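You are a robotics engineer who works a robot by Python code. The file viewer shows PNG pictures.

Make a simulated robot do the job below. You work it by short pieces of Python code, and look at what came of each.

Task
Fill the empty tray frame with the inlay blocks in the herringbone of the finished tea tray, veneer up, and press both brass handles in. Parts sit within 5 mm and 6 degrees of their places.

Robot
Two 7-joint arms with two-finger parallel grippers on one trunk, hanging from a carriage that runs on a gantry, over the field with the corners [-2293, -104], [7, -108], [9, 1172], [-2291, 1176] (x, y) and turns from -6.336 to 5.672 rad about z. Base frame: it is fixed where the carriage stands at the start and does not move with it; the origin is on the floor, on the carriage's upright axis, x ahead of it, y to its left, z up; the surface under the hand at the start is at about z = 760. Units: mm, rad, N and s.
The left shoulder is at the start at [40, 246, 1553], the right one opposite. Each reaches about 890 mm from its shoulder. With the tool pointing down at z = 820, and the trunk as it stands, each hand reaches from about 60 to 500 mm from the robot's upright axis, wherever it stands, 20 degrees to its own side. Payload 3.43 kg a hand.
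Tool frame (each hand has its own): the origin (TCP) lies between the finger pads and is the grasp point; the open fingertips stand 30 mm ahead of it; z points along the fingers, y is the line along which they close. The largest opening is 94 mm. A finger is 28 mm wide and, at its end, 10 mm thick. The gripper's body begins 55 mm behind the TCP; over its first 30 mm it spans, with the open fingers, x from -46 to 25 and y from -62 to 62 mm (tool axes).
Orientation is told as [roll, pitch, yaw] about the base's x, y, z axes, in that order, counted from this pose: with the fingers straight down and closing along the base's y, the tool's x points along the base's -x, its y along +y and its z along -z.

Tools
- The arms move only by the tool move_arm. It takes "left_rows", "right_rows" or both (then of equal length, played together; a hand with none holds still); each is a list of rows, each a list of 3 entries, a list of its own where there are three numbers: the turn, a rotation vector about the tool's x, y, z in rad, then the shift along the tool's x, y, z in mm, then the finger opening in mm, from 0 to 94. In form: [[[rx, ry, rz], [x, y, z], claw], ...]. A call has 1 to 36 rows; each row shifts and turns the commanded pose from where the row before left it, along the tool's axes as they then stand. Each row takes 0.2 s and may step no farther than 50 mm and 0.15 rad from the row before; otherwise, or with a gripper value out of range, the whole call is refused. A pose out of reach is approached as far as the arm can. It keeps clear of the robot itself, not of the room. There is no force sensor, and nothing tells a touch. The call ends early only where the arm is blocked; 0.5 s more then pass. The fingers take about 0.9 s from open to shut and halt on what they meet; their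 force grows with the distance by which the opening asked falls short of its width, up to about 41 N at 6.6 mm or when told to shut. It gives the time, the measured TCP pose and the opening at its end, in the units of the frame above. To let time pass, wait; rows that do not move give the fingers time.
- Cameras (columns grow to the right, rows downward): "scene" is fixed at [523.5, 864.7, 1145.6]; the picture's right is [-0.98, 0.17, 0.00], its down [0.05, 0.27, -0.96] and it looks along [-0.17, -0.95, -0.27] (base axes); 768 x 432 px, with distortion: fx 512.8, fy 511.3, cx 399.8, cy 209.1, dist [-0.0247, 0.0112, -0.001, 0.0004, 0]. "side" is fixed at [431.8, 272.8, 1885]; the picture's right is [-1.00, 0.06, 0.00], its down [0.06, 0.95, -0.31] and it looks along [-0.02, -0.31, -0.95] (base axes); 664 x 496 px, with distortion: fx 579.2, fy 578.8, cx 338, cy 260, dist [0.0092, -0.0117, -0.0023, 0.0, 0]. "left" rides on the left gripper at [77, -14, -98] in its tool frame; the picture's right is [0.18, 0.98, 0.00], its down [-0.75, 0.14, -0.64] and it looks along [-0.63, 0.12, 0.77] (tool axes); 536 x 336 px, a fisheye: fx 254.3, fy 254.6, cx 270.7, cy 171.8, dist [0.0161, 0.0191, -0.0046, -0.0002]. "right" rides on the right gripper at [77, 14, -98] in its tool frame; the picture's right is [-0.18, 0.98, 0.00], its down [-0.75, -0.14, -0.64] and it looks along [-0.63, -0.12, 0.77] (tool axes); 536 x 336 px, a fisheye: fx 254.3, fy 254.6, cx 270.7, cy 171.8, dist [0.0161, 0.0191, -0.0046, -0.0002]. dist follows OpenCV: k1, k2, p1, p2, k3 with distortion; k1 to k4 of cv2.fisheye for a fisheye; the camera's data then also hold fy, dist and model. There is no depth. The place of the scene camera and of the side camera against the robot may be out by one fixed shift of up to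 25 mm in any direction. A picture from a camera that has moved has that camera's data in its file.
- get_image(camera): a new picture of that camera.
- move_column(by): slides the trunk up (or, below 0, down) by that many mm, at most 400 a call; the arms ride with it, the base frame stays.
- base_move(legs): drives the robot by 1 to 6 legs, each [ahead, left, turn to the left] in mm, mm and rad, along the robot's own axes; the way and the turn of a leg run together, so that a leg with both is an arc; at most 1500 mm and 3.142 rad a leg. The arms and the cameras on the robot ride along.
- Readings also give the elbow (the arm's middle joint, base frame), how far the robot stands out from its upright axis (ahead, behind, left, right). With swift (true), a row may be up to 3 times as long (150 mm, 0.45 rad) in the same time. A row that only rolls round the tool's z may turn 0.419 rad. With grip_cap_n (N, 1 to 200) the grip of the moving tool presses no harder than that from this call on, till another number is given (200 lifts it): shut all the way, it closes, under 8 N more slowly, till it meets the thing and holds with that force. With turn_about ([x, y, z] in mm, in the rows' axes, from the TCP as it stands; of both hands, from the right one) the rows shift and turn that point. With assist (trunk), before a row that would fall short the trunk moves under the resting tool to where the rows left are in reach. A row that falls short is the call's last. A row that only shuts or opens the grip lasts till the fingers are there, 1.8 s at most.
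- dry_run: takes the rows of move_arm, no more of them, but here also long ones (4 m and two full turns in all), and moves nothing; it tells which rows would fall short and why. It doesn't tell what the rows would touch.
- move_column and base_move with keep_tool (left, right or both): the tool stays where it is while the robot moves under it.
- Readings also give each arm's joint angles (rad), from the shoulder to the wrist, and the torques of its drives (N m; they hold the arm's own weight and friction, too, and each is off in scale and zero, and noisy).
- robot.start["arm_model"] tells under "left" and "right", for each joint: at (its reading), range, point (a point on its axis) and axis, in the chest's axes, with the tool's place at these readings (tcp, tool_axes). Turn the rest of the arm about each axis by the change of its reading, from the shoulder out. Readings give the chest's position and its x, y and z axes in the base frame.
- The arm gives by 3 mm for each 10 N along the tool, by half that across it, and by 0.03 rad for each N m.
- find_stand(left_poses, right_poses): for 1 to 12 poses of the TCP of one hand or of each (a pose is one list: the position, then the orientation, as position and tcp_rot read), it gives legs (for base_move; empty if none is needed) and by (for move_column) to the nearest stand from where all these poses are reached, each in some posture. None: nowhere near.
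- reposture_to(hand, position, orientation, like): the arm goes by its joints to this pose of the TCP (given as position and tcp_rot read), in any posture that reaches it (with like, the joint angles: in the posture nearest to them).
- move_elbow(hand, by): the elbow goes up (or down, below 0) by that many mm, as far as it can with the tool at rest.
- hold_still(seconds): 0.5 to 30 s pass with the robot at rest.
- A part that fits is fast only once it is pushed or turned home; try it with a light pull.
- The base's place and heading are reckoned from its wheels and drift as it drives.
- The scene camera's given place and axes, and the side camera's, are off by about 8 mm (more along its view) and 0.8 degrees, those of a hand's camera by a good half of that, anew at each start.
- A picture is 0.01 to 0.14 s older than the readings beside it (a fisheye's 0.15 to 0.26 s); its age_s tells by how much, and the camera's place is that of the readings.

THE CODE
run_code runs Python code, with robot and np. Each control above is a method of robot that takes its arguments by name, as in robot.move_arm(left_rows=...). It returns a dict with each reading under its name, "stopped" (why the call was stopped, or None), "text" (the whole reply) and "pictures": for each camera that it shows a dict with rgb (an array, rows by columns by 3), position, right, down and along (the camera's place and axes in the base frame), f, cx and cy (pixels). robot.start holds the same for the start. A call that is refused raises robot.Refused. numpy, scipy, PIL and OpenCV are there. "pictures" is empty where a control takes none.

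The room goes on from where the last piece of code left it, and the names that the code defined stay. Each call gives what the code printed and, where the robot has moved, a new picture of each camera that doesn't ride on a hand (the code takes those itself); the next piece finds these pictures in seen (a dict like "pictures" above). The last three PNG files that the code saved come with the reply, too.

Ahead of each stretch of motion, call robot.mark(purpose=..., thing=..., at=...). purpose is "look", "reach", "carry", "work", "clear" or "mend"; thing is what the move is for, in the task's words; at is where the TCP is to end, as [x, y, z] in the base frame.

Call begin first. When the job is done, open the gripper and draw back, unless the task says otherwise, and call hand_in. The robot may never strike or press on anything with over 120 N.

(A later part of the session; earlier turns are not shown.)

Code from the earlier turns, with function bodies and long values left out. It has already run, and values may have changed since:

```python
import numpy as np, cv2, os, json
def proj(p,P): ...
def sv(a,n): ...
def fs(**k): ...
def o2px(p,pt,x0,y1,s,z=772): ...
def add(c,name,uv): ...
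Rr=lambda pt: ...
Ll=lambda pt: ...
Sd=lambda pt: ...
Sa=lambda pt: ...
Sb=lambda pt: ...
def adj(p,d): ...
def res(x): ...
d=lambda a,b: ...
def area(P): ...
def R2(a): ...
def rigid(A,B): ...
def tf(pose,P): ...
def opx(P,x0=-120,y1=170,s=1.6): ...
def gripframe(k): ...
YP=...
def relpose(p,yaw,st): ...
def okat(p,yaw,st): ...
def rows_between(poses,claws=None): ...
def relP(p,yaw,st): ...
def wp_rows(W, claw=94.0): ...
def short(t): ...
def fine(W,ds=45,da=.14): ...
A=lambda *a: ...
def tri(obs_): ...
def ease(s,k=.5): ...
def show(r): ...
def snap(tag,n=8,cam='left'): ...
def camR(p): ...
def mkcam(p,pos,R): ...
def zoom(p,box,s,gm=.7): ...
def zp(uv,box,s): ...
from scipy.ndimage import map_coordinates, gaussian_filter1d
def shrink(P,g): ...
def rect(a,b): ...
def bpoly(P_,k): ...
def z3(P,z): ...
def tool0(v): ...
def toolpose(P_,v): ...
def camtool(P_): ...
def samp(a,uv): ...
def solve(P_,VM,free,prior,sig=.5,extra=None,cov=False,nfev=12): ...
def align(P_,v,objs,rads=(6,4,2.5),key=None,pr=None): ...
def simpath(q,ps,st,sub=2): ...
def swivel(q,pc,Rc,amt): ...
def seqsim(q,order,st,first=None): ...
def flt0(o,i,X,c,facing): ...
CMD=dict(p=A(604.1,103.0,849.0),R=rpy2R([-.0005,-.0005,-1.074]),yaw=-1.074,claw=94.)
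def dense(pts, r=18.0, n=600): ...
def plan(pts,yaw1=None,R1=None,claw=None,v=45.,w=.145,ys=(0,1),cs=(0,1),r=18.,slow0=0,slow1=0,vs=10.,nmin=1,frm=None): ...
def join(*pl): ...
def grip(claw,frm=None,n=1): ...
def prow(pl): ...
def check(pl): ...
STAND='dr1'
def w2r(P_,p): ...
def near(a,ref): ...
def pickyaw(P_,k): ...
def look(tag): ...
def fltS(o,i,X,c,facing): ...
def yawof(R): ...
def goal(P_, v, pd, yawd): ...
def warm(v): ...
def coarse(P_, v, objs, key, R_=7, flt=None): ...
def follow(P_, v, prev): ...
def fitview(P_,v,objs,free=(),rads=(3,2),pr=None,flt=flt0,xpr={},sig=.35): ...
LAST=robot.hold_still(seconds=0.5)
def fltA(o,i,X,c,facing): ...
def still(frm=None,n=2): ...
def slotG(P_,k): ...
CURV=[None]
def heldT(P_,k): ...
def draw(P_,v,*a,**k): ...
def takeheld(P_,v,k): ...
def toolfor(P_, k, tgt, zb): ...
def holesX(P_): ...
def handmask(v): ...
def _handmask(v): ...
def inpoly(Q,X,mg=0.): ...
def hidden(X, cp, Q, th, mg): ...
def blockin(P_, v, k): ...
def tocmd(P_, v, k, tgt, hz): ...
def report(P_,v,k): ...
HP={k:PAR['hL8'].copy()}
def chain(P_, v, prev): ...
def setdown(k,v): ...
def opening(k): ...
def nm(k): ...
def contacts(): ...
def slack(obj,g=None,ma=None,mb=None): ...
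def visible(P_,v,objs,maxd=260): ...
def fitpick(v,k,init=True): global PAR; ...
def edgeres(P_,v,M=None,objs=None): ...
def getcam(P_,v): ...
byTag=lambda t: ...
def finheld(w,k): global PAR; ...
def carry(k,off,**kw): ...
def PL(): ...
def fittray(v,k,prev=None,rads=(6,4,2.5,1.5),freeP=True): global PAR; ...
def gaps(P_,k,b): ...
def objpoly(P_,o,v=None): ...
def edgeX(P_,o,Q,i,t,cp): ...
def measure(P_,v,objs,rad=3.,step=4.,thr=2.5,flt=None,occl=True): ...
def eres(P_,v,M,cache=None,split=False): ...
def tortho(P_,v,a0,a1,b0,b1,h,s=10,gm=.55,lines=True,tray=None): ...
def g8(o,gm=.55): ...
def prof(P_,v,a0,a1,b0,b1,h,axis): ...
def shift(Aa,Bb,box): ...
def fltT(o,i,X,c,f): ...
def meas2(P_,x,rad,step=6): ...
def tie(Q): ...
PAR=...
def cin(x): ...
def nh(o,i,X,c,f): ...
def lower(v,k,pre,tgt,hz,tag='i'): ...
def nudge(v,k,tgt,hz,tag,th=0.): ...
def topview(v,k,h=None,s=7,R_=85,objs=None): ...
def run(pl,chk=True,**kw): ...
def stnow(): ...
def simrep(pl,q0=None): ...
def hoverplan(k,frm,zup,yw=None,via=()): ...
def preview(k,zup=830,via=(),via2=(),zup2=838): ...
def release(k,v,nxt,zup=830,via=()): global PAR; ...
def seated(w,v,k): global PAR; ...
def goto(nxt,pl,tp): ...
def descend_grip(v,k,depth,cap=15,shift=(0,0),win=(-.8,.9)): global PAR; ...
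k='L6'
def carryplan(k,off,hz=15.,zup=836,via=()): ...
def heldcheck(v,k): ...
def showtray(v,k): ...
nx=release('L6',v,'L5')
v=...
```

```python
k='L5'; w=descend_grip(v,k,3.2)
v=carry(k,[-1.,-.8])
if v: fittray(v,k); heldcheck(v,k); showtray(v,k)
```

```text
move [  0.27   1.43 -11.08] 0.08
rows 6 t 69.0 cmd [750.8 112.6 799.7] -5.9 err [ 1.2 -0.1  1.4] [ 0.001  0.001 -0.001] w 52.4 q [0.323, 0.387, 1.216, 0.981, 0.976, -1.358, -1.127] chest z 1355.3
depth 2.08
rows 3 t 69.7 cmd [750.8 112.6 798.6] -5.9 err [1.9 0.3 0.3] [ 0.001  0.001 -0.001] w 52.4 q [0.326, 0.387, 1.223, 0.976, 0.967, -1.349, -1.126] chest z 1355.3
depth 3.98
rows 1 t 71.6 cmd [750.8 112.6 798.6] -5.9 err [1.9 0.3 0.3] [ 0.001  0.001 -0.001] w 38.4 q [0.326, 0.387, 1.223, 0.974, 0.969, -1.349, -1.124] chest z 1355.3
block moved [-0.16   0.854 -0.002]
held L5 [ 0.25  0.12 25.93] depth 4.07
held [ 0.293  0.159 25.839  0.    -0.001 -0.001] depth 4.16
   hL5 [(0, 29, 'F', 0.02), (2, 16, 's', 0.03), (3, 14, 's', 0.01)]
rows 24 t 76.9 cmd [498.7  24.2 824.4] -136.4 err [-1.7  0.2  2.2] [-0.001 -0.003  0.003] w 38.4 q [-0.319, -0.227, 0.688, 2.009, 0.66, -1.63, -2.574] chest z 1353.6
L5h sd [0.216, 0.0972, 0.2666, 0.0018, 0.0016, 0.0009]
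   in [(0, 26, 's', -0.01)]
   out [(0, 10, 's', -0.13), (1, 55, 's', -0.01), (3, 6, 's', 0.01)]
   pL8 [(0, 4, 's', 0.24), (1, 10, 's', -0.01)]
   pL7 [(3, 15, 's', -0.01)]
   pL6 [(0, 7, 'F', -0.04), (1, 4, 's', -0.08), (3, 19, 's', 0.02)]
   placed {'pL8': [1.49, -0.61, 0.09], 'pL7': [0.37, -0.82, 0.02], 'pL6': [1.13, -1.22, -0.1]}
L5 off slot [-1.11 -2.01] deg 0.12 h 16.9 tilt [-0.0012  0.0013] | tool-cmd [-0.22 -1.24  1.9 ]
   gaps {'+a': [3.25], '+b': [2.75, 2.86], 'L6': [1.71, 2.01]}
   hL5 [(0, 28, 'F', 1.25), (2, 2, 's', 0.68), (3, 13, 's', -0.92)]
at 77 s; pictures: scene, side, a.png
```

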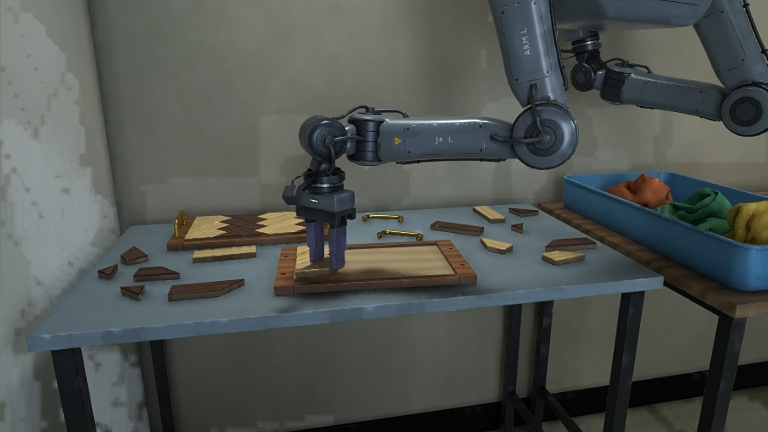

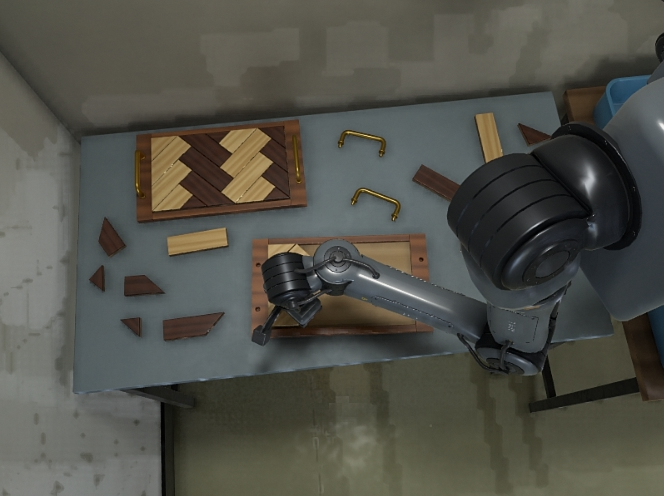

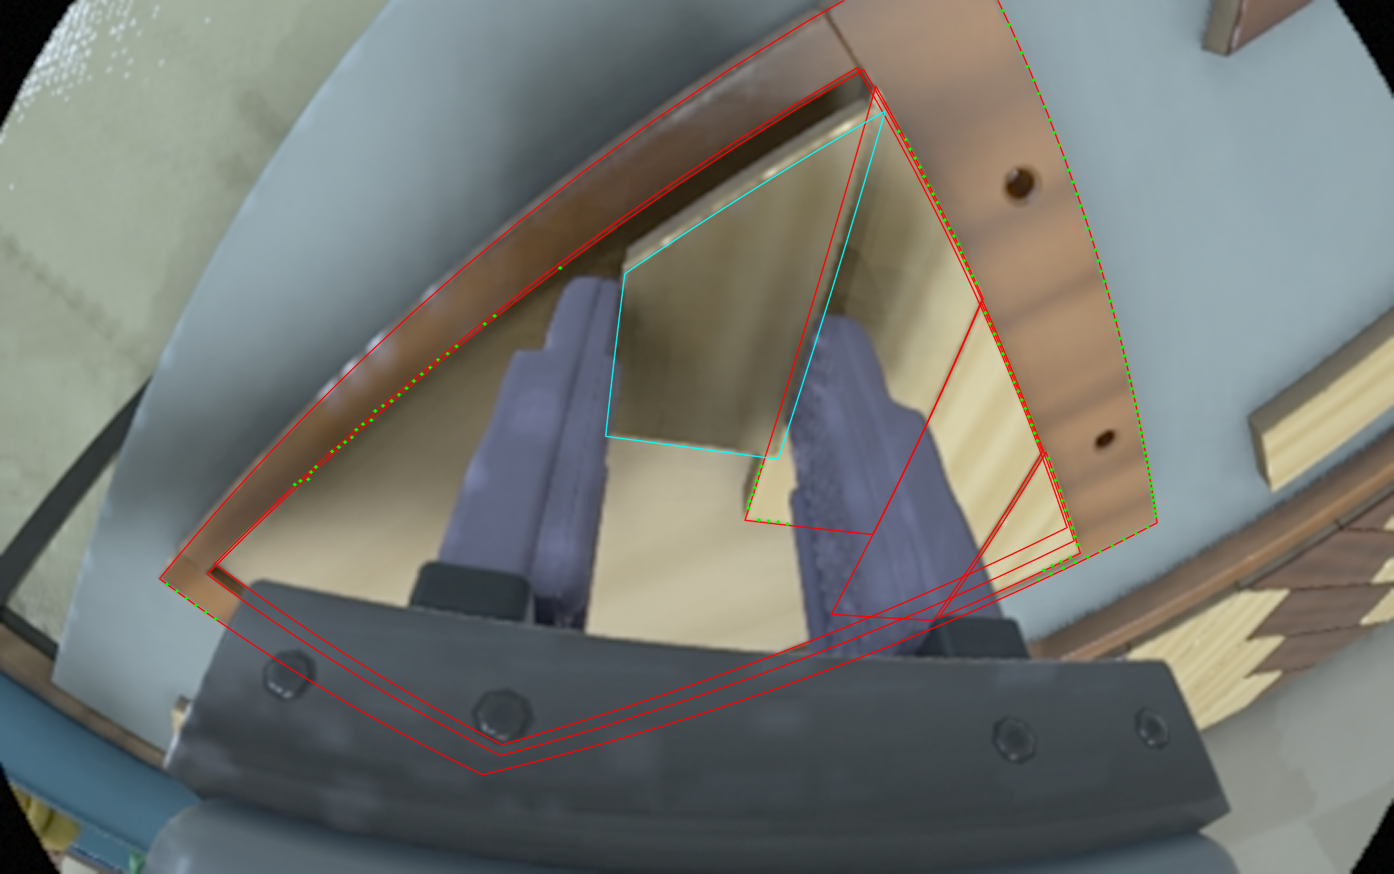

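```python
def cmp(w,v,k,box=(215,25,355,190),s=6):
    sv(np.hstack([zoom(w,box,s,.55),zoom(v,box,s,.55)]),'b.png')
cmp(w,v,k)
```

```text
at 77 s; pictures: b.png
```

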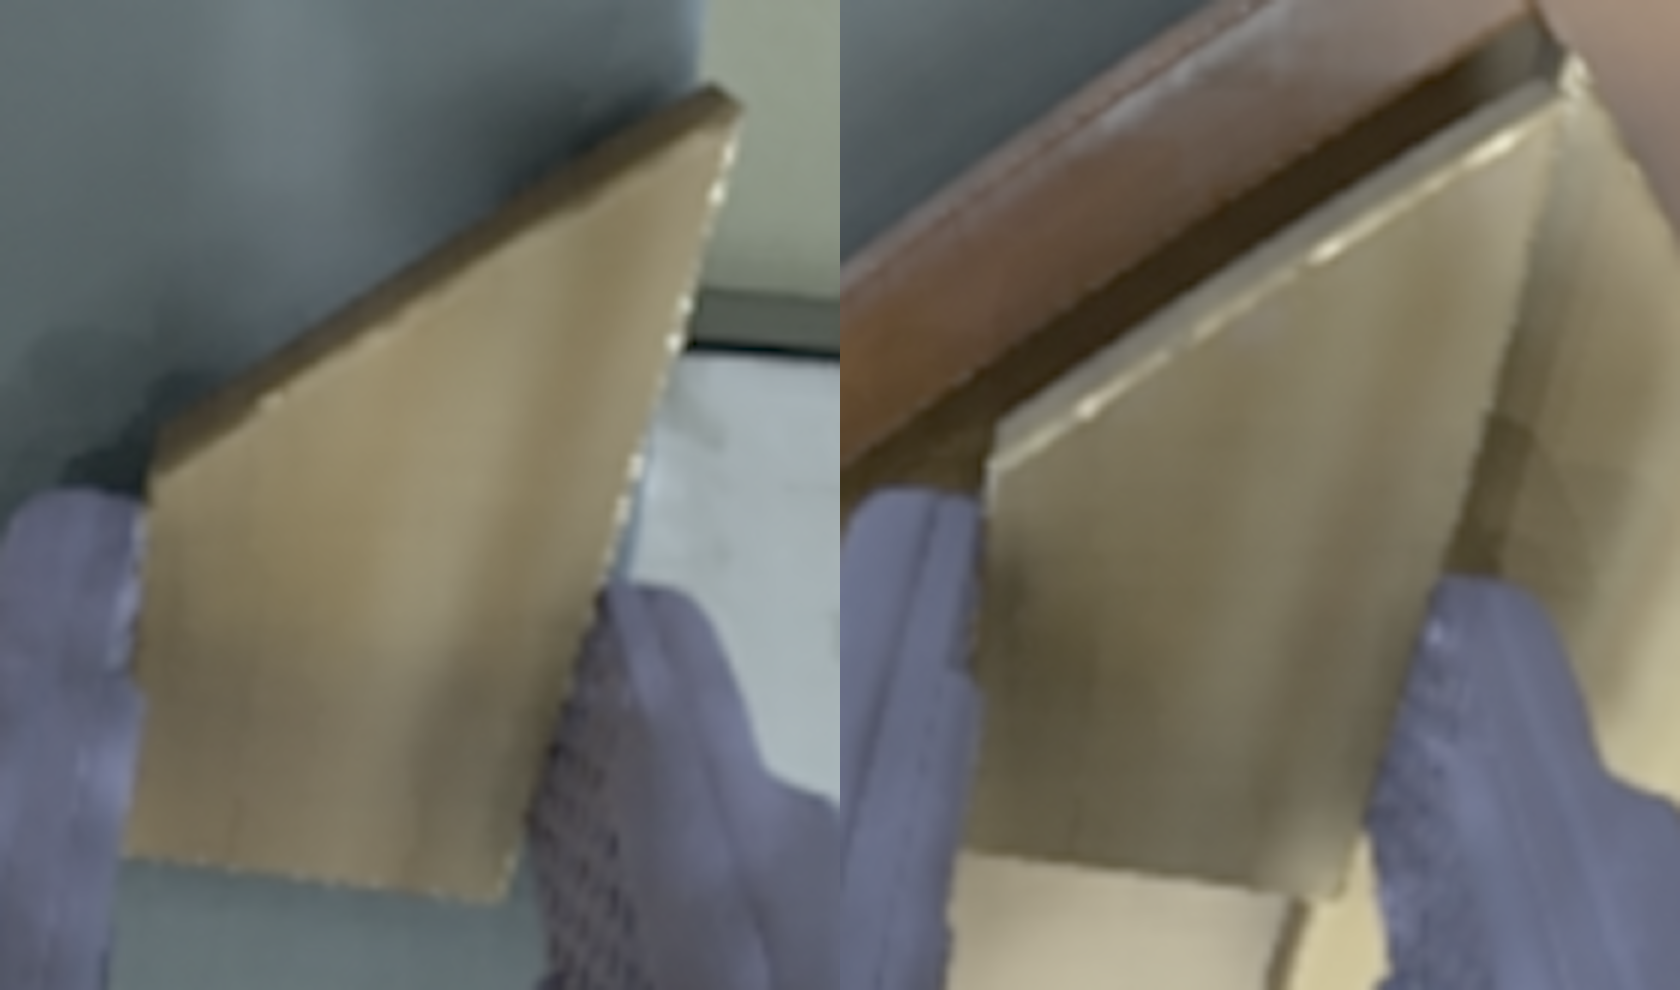

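```python
def measure_h(P_,v,k,rad):
    CURV[0]=v; c=getcam(P_,v); cp=c['position']; D=handmask(v); h,w=D.shape; M={}; offs=np.arange(-rad-2.5,rad+2.51,.25)
    for o in ('h'+k,'H'+k):
        Q=objpoly(P_,o,v); out=[]
        for i in range(len(Q)):
            a,b=Q[i],Q[(i+1)%len(Q)]; L=np.linalg.norm(b-a); e=(b-a)/L; no=np.array([e[1],-e[0],0]); facing=no@(cp-a)
            if (o[0]=='H')!=(facing>0): continue
            n=int(np.clip(np.linalg.norm(proj(c,a)-proj(c,b))/4,2,80)); t=np.linspace(3/L,1-3/L,n); X=edgeX(P_,o,Q,np.full(n,i),t,cp); uv=proj(c,X)
            tg=proj(c,X+e*.5)-uv; tg/=np.linalg.norm(tg,axis=1)[:,None]; nn=np.stack([tg[:,1],-tg[:,0]],1); dn=((proj(c,X+no*.5)-uv)*nn).sum(1); nn*=np.sign(dn)[:,None]
            ok=(uv[:,0]>3)&(uv[:,0]<w-4)&(uv[:,1]>3)&(uv[:,1]<h-4); ok[ok]=D[np.round(uv[ok,1]).astype(int),np.round(uv[ok,0]).astype(int)]>3.5
            if o[0]=='H':
                for o2 in PL(): ok&=~hidden(X,cp,objpoly(P_,o2),12,1.)
                if X[:,2].mean()<P_['zt'][0]+P_['H'][0]+.5: ok[:]=False
            for j in np.where(ok)[0]:
                G=uv[j]+offs[:,None,None]*nn[j]+np.arange(-3,3.1,1)[None,:,None]*tg[j]
                gr=gaussian_filter1d(samp(v['rgbf'],G).mean(1),2.,axis=0,order=1,mode='nearest')*4; s_=np.linalg.norm(gr,axis=1)
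                sw=s_*np.exp(-.5*(offs/(rad*1.2))**2); sw[np.abs(offs)>rad]=-1; m=int(np.argmax(sw))
                while 0<m<len(offs)-1 and max(s_[m-1],s_[m+1])>s_[m]: m+=1 if s_[m+1]>s_[m-1] else -1
                if s_[m]<3 or abs(offs[m])>rad+.5: continue
                dd=.5*(s_[m-1]-s_[m+1])/(s_[m-1]-2*s_[m]+s_[m+1]-1e-9); out.append((i,t[j],uv[j]+nn[j]*(offs[m]+dd*.25),nn[j],facing>0,abs(dn[j])*2,s_[m]))
        if out: M[o]={kk:np.array([x[q] for x in out]) for q,kk in enumerate(('i','t','uv','n','fac','k','s'))}
    return M
def refit_held(v,k,apply=True):
    global PAR
    Q=dict(PAR)
    for rad in(3,2,1.5):
        M=measure_h(Q,v,k,rad); Q=solve(Q,[(v,M)],['h'+k],{'h'+k:(HP[k],A(.5,.3,.2,.004,.006,.012))},sig=max(.5,rad/4))
    print('held change',(Q['h'+k]-HP[k]).round(3)); edgeres(Q,v,M); report(Q,v,k); print('   gaps',gaps(Q,k,blockin(Q,v,k)[0]))
    if apply: PAR=Q
    sv(draw(Q,v,['h'+k],M,s=5,box=(190,0,380,235),gm=.55),'b.png')
refit_held(v,k)
```

```text
held change [-0.127 -0.475  0.309 -0.002  0.001 -0.01 ]
   hL5 [(2, 16, 's', -0.13), (3, 16, 's', -0.12)]
   HL5 [(0, 27, 'F', -0.03)]
L5 off slot [-1.53 -1.76] deg 0.7 h 16.59 tilt [-0.0032  0.0016] | tool-cmd [-0.22 -1.24  1.9 ]
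   gaps {'+a': [3.93], '+b': [1.97, 2.64], 'L6': [1.95, 3.05]}
at 77 s; pictures: b.png
```

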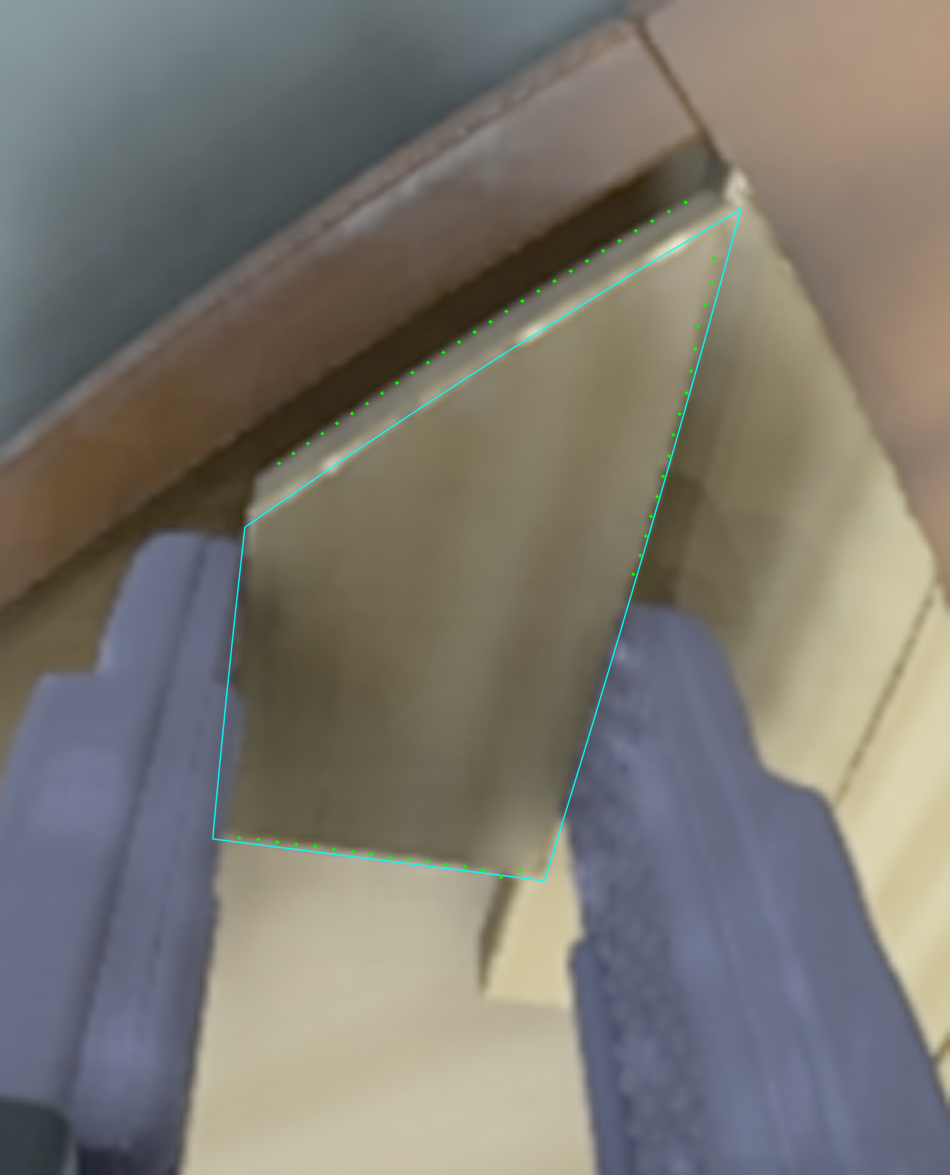

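```python
PAR['hL5']=(PAR['hL5']+HP[k])/2
v=lower(v,k,[-1.2,-1.0],[1.7,-.5],4.6); showtray(v,k); print(v['rd']['left_joint torques'])
```

```text
move [  3.05   1.31 -12.15] -0.41
rows 10 t 79.0 cmd [501.8  25.5 812.3] -136.8 err [-0.7 -0.3  0.4] [-0.002 -0.002 -0.   ] w 38.4 q [-0.284, -0.216, 0.686, 1.95, 0.812, -1.597, -2.731] chest z 1354.0
L5i sd [0.1489, 0.0954, 0.2038, 0.0014, 0.0012, 0.0007]
   in [(0, 29, 's', -0.02)]
   out [(0, 8, 's', -0.07), (1, 57, 's', 0.0), (3, 6, 's', 0.15)]
   pL8 [(0, 4, 's', 0.19), (1, 9, 's', 0.03)]
   pL7 [(3, 15, 's', -0.01)]
   pL6 [(0, 12, 'F', -0.0), (1, 4, 's', -0.05), (3, 23, 's', -0.01)]
   placed {'pL8': [1.5, -0.75, 0.09], 'pL7': [0.3, -0.82, -0.05], 'pL6': [1.1, -1.28, -0.01]}
L5 off slot [ 1.74 -1.07] deg -0.08 h 3.81 tilt [-0.0033  0.0016] | tool-cmd [-0.24 -1.8   1.12]
   gaps {'+a': [0.31], '+b': [1.91, 1.99], 'L6': [0.48, 0.38]}
[1.01, 3.03, 0.98, 9.16, -0.1, -0.03, 0.1]
at 79 s; pictures: scene, side, a.png
```

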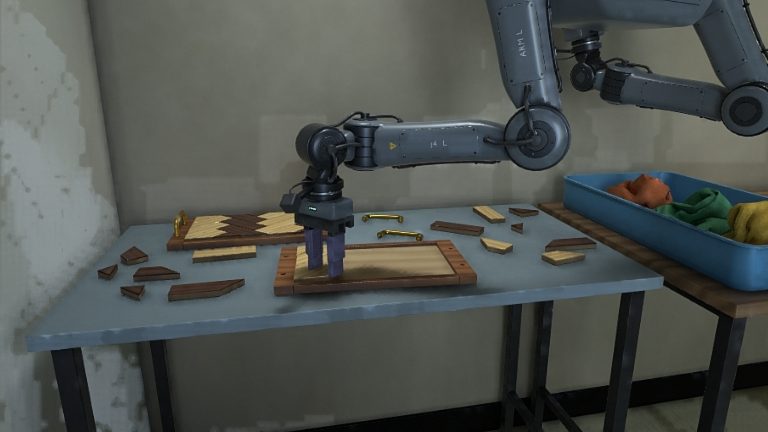

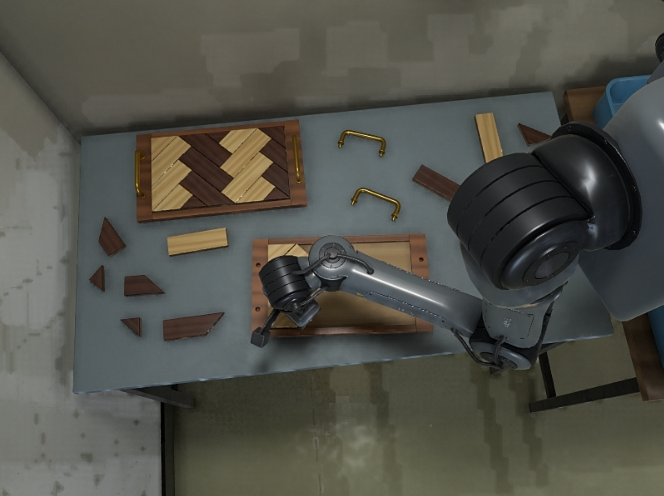

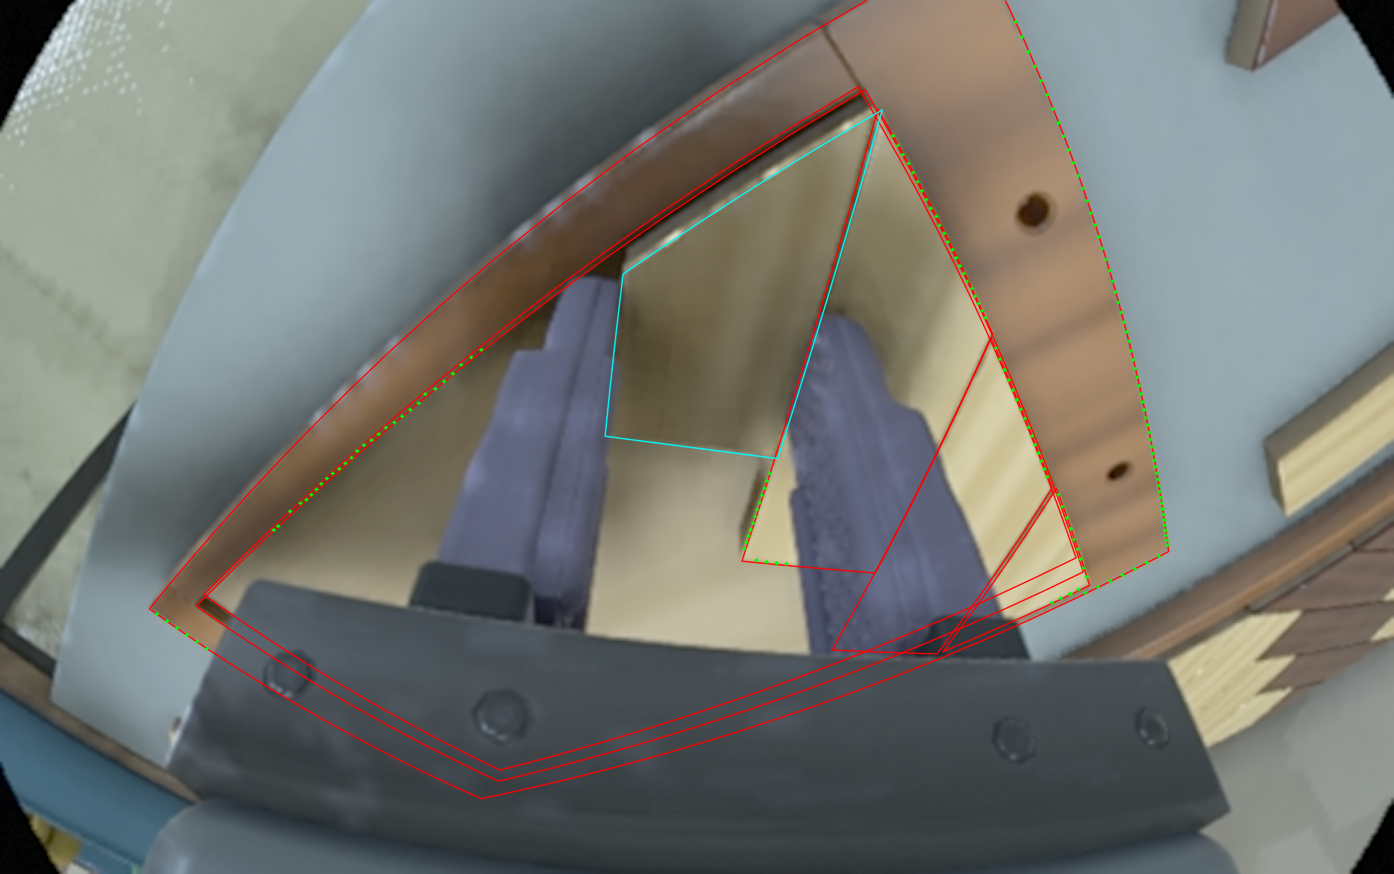

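```python
preview('D9')
nx=release('L5',v,'D9')
if nx: v=goto('D9',*nx); edgeres(PAR,v)
```

```text
D9 (-43, 0) 21 11 | reach: ok | all: ok 
     J1 -0.32 J2 -0.20 J3 0.65..1.11 J4 0.56..1.98 J5 0.81..1.11 J6 -1.72 J7 -2.72..-1.52 err 0 elbow r 201 end [ 0.58  0.56  1.11  0.56  0.85 -1.17 -1.52] 
     J1 -0.44 J2 -0.20 J3 0.40..1.13 J4 0.50..2.01 J5 0.79..1.45 J6 -1.85 J7 -2.72..-0.63 err 0 elbow r 201 end [-0.34 -0.13  0.52  1.94  1.45 -1.63 -0.79]
rows 1 t 79.8 cmd [501.8  25.5 812.3] -136.8 err [-0.7 -0.3  0.4] [-0.002 -0.002 -0.   ] w 46.2 q [-0.284, -0.218, 0.686, 1.95, 0.812, -1.597, -2.731] chest z 1354.0
seated L5 [ 1.18 -1.09] -0.5 moved [-0.56  -0.021 -0.007]
   pL5 [(0, 28, 'F', -0.01), (1, 15, 's', 0.01), (2, 6, 's', -0.27)]
   gaps {'+a': [0.69], '+b': [1.92, 2.4], 'L6': [1.03, 0.34]}
rows 20 t 83.9 cmd [812.5  22.5 810.8] -42.2 err [-0.9 -0.6  1.8] [-0.003 -0.002  0.002] w 42.2 q [0.56, 0.539, 1.091, 0.602, 0.829, -1.201, -1.496] chest z 1354.1
D9 seen {'bD9': (50, 0.15), 'bD8': (22, 0.23), 'bL2': (49, 0.09), 'bD3': (31, 0.1), 'bD1': (9, 0.1)} tool-cmd [-1.18  0.1   2.12] rpy [ 0.0017 -0.0035] sd z 0.28
   bD9 [(0, 17, 'F', -0.01), (1, 13, 's', -0.02), (2, 20, 's', -0.04)]
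   bD8 [(0, 4, 's', -0.31), (1, 18, 's', 0.0)]
   bL2 [(1, 19, 's', 0.18), (2, 6, 'F', -0.01), (3, 24, 'F', 0.08)]
   bD3 [(0, 17, 's', 0.01), (1, 2, 's', -0.37), (3, 12, 'F', 0.02)]
   bD1 [(1, 3, 's', -0.09), (2, 6, 'F', -0.1)]
at 84 s; pictures: scene, side, a.png, b.png
```

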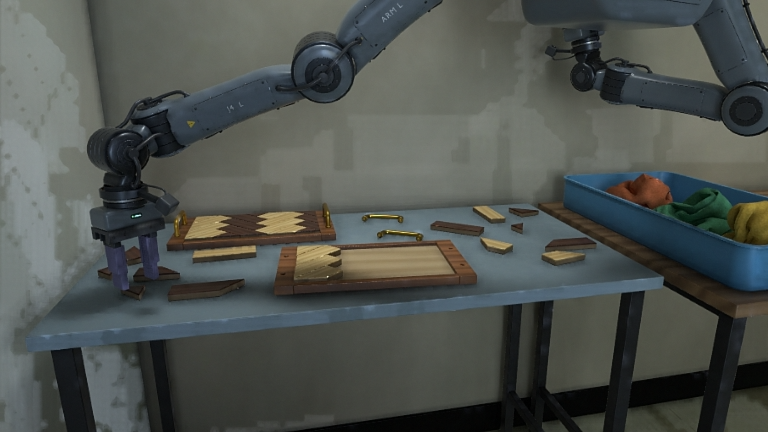

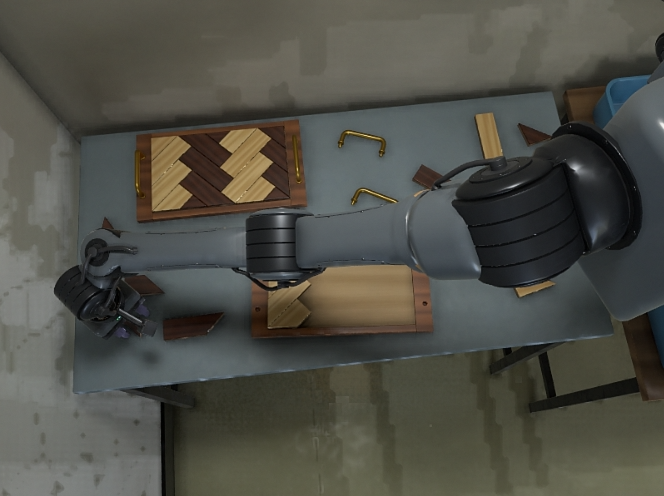

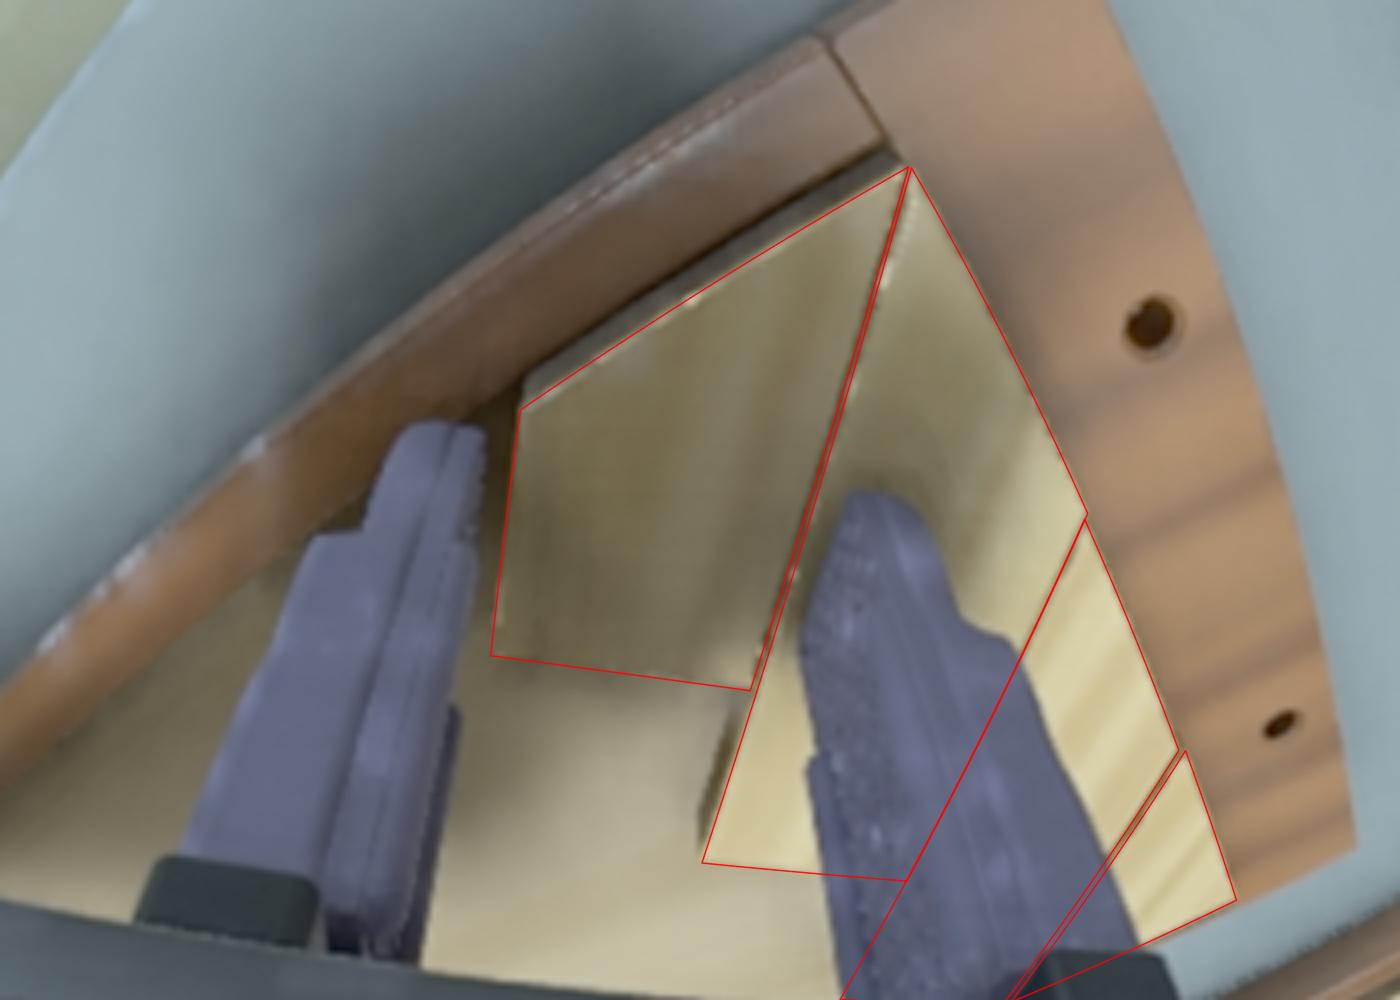

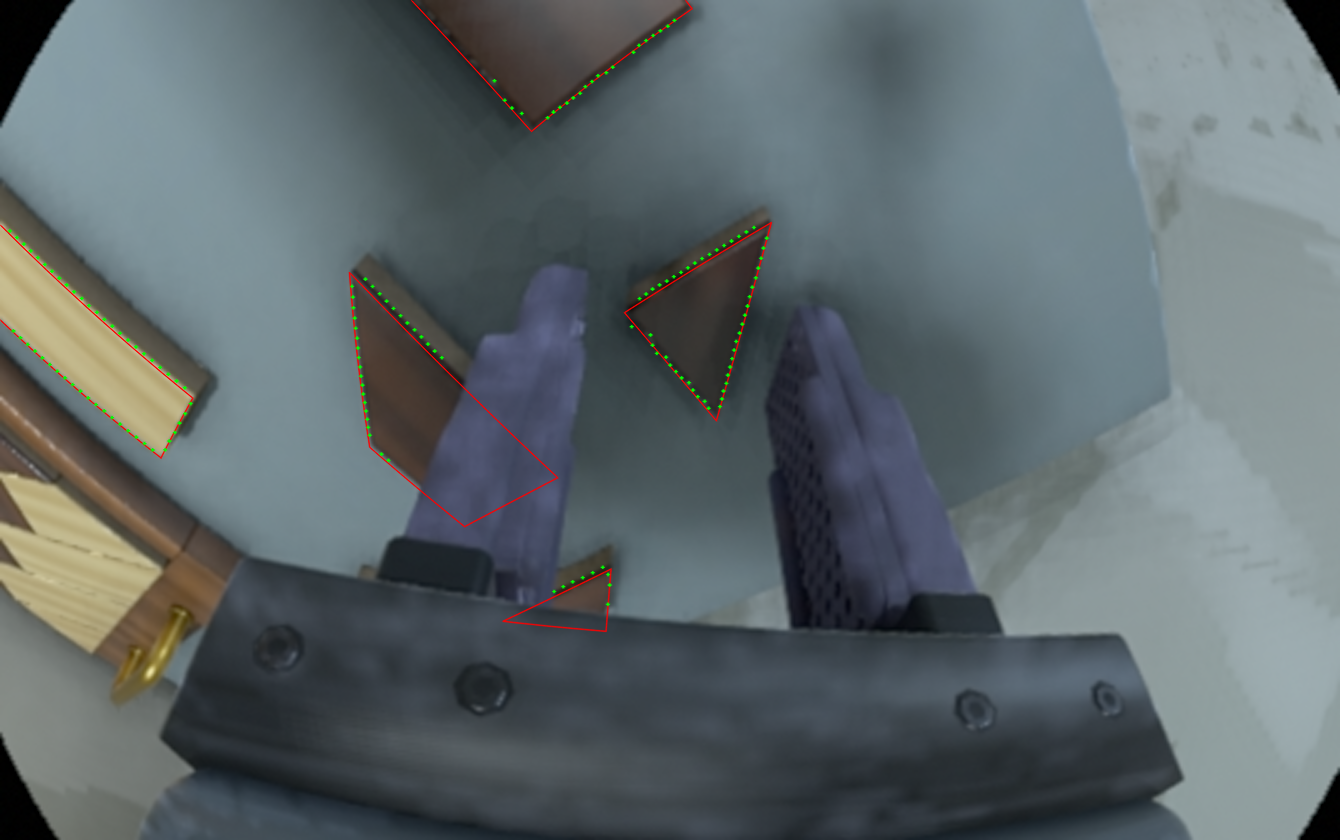

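```python
k='D9'; w=descend_grip(v,k,3.6,cap=14,win=(-1.,1.1))
import shutil; shutil.copy('a.png','c.png')
if 24<LAST['left_gripper_width']<29:
    v=carry(k,[-1.,-.9])
    if v: fittray(v,k); refit_held(v,k,False); showtray(v,k)
```

```text
move [  0.95  -0.27 -12.72] -0.18
rows 6 t 85.2 cmd [813.5  22.2 798.1] -42.4 err [ 0.4 -0.4  1.9] [-0.001 -0.002 -0.006] w 42.2 q [0.569, 0.56, 1.11, 0.531, 0.761, -1.152, -1.447] chest z 1354.1
depth 3.39
rows 1 t 87.0 cmd [813.5  22.2 798.1] -42.4 err [ 0.5 -0.4  1.9] [-0.001 -0.002 -0.006] w 26.1 q [0.569, 0.56, 1.11, 0.529, 0.761, -1.15, -1.447] chest z 1354.1
block moved [-0.363 -0.292  0.012]
held D9 [ 1.41 -0.23 26.43] depth 3.57
held [ 1.386 -0.25  26.466  0.     0.001  0.   ] depth 3.53
   hD9 [(0, 18, 'F', -0.01), (1, 12, 's', -0.03), (2, 5, 's', -0.04)]
rows 16 t 90.3 cmd [470.6  37.  825.1] -2.4 err [-2.6 -1.   2. ] [-0.002 -0.001  0.001] w 26.3 q [-0.405, -0.147, 0.508, 2.025, 1.222, -1.653, -0.604] chest z 1353.9
D9h sd [0.2057, 0.1089, 0.1301, 0.001, 0.0008, 0.0007]
   inb [(0, 30, 's', -0.26)]
   out [(0, 55, 's', 0.23), (1, 32, 's', -0.16), (2, 35, 's', 0.02)]
   pL8 [(0, 13, 's', 0.0), (1, 13, 's', 0.06)]
   pL7 [(0, 13, 'F', -0.05), (1, 9, 's', -0.05), (3, 8, 's', -0.01)]
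   pL6 [(0, 11, 'F', -0.02), (1, 11, 'F', -0.01), (3, 7, 's', 0.05)]
   pL5 [(0, 11, 's', 0.02)]
   placed {'pL8': [1.69, -0.7, -0.04], 'pL7': [0.69, -0.85, -0.08], 'pL6': [1.51, -1.21, -0.2], 'pL5': [1.18, -0.9, -0.43]}
D9 off slot [-2.47 -2.72] deg 0.22 h 16.97 tilt [0.0036 0.0031] | tool-cmd [-1.54 -1.75  1.97]
   gaps {'+b': [3.47, 3.67], 'L5': [1.82, 2.27]}
held change [ 0.149  0.4    0.029 -0.001  0.001  0.012]
   hD9 [(1, 15, 's', -0.02), (2, 4, 's', -0.45)]
   HD9 [(0, 12, 'F', -0.03)]
D9 off slot [-2.62 -2.32] deg -0.48 h 16.94 tilt [0.0046 0.0021] | tool-cmd [-1.54 -1.75  1.97]
   gaps {'+b': [2.94, 3.39], 'L5': [2.34, 2.3]}
at 90 s; pictures: scene, side, c.png, b.png, a.png
```

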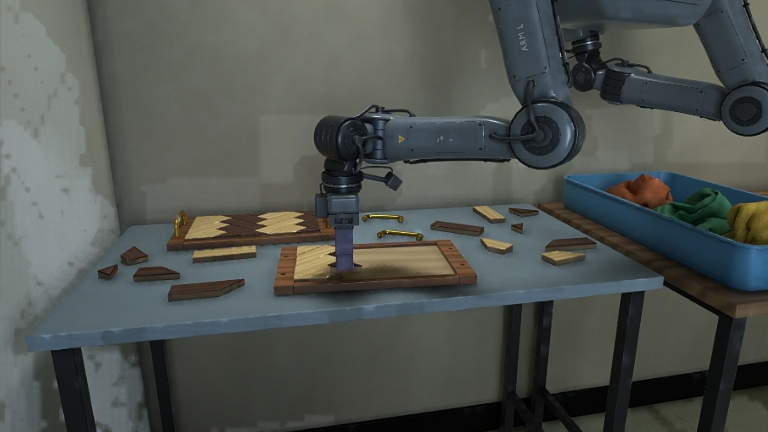

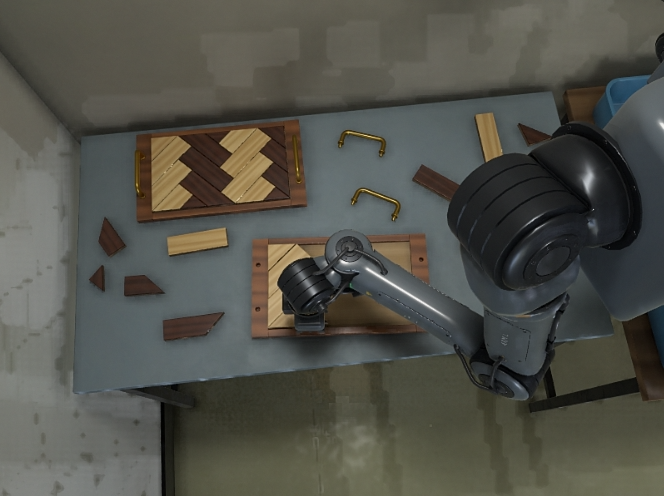

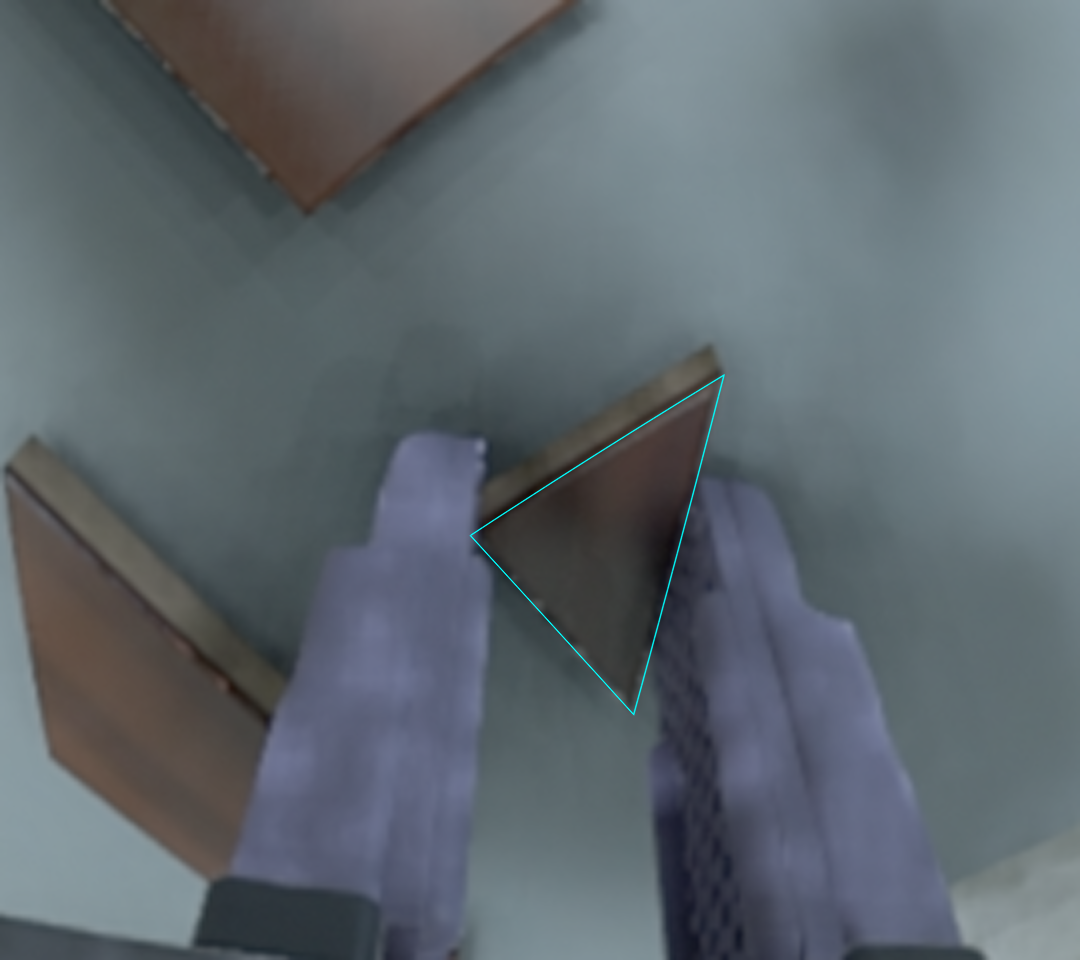

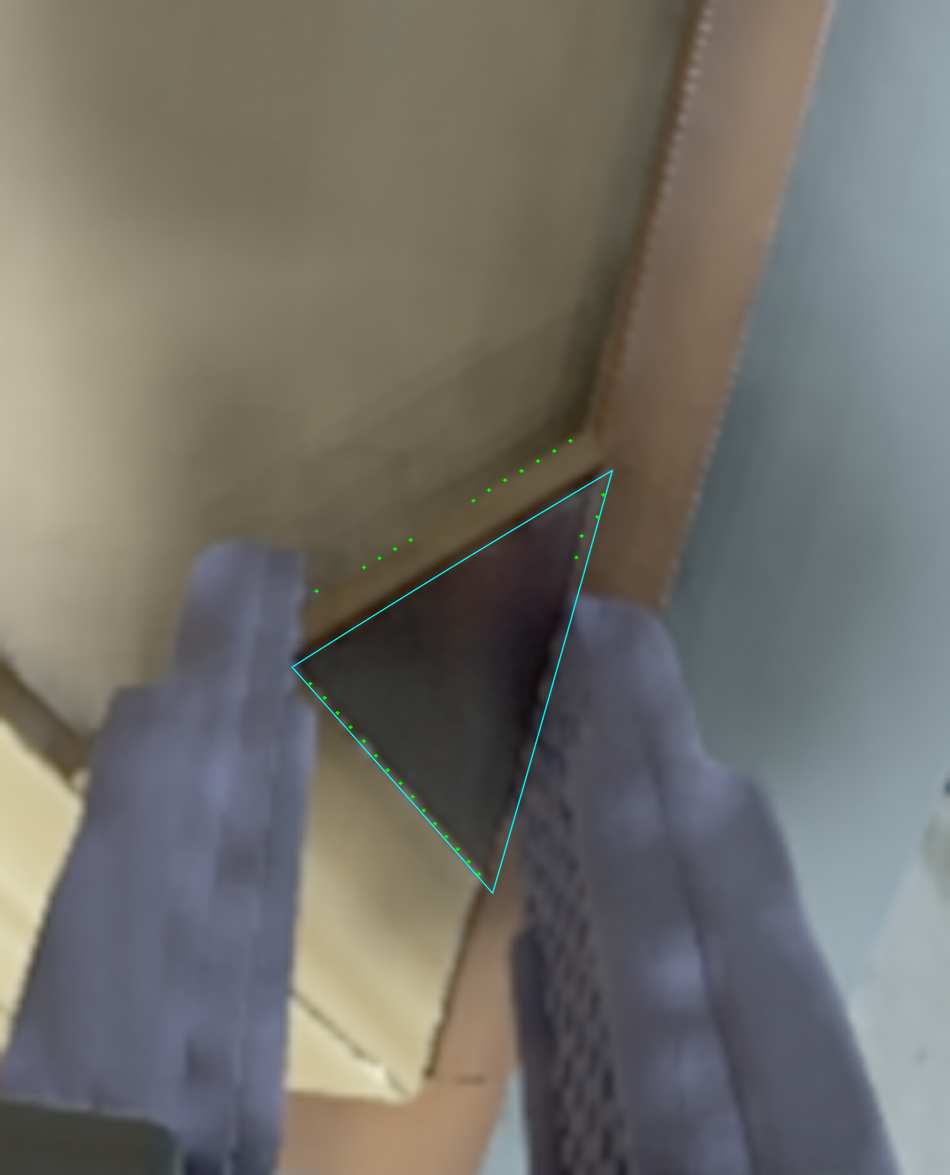

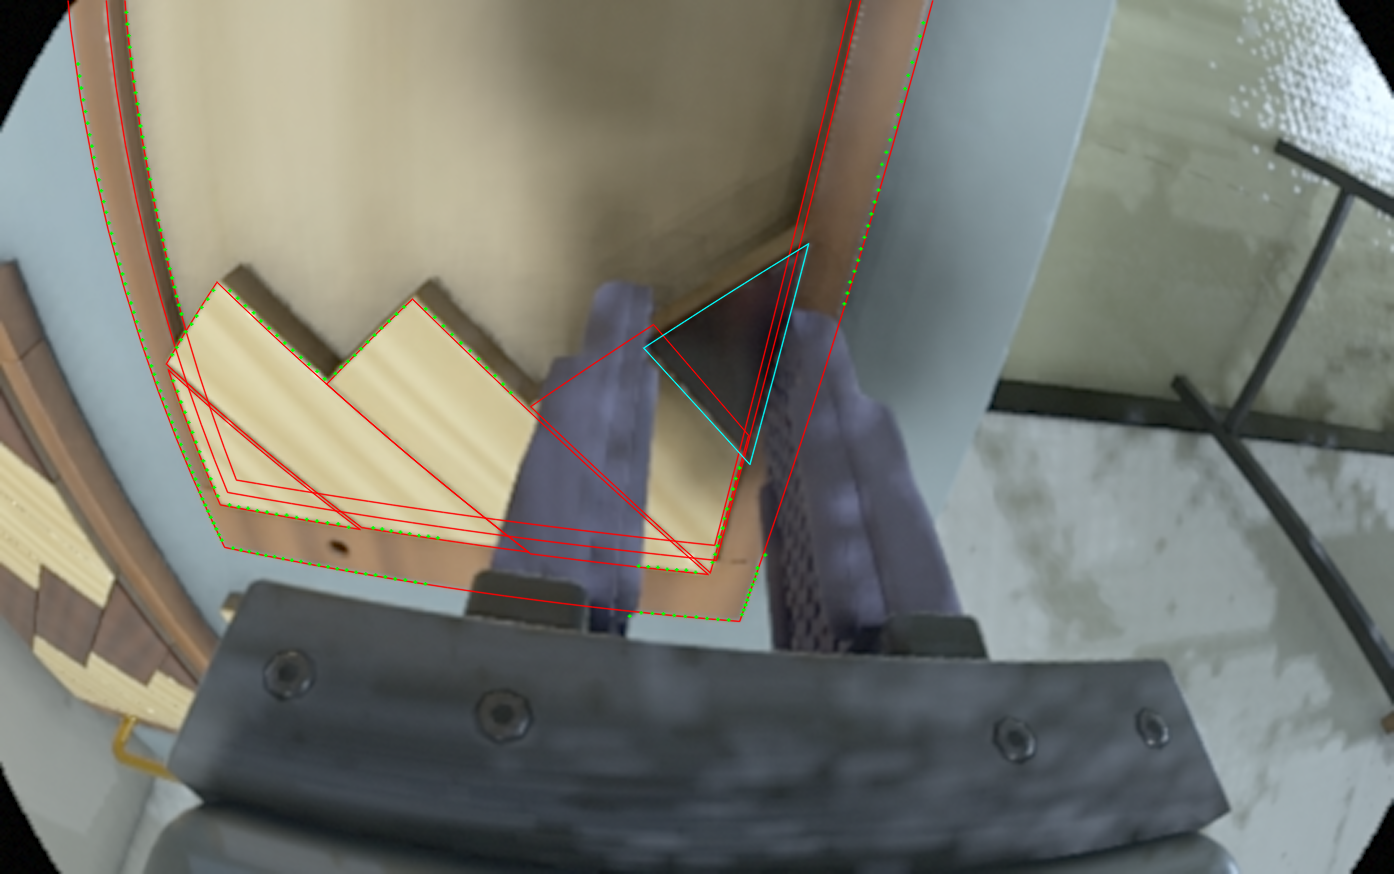

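```python
v=lower(v,k,[-1.4,-1.0],[1.9,-.3],4.2); showtray(v,k); print(v['rd']['left_joint torques'])
```

```text
move [  4.43   2.31 -12.77] -0.22
rows 11 t 92.6 cmd [475.   39.3 812.3] -2.6 err [ 1.2 -0.   0.2] [-0.002 -0.001  0.005] w 26.3 q [-0.328, -0.202, 0.604, 1.965, 1.206, -1.602, -0.698] chest z 1353.8
D9i sd [0.2002, 0.109, 0.1525, 0.0012, 0.0008, 0.0006]
   inb [(0, 26, 's', -0.29)]
   out [(0, 51, 's', 0.24), (1, 6, 's', -0.38), (2, 36, 's', 0.04)]
   pL8 [(0, 14, 's', -0.01), (1, 14, 's', 0.01)]
   pL7 [(0, 14, 'F', -0.03), (1, 9, 's', -0.01), (3, 11, 's', -0.05)]
   pL6 [(0, 14, 'F', -0.02), (1, 12, 'F', -0.0), (3, 6, 's', -0.06)]
   pL5 [(0, 13, 's', 0.03)]
   placed {'pL8': [1.7, -0.67, -0.09], 'pL7': [0.75, -1.0, -0.16], 'pL6': [1.68, -1.33, -0.33], 'pL5': [1.18, -0.69, -0.56]}
D9 off slot [4.24 0.3 ] deg 0.22 h 3.24 tilt [0.005 0.002] | tool-cmd [ 0.87 -1.24  1.01]
   gaps {'+b': [0.44, 0.66], 'L5': [-0.98, -0.44]}
[0.78, 2.75, 0.63, 8.99, -0.07, 0.0, 0.06]
at 93 s; pictures: scene, side, a.png
```

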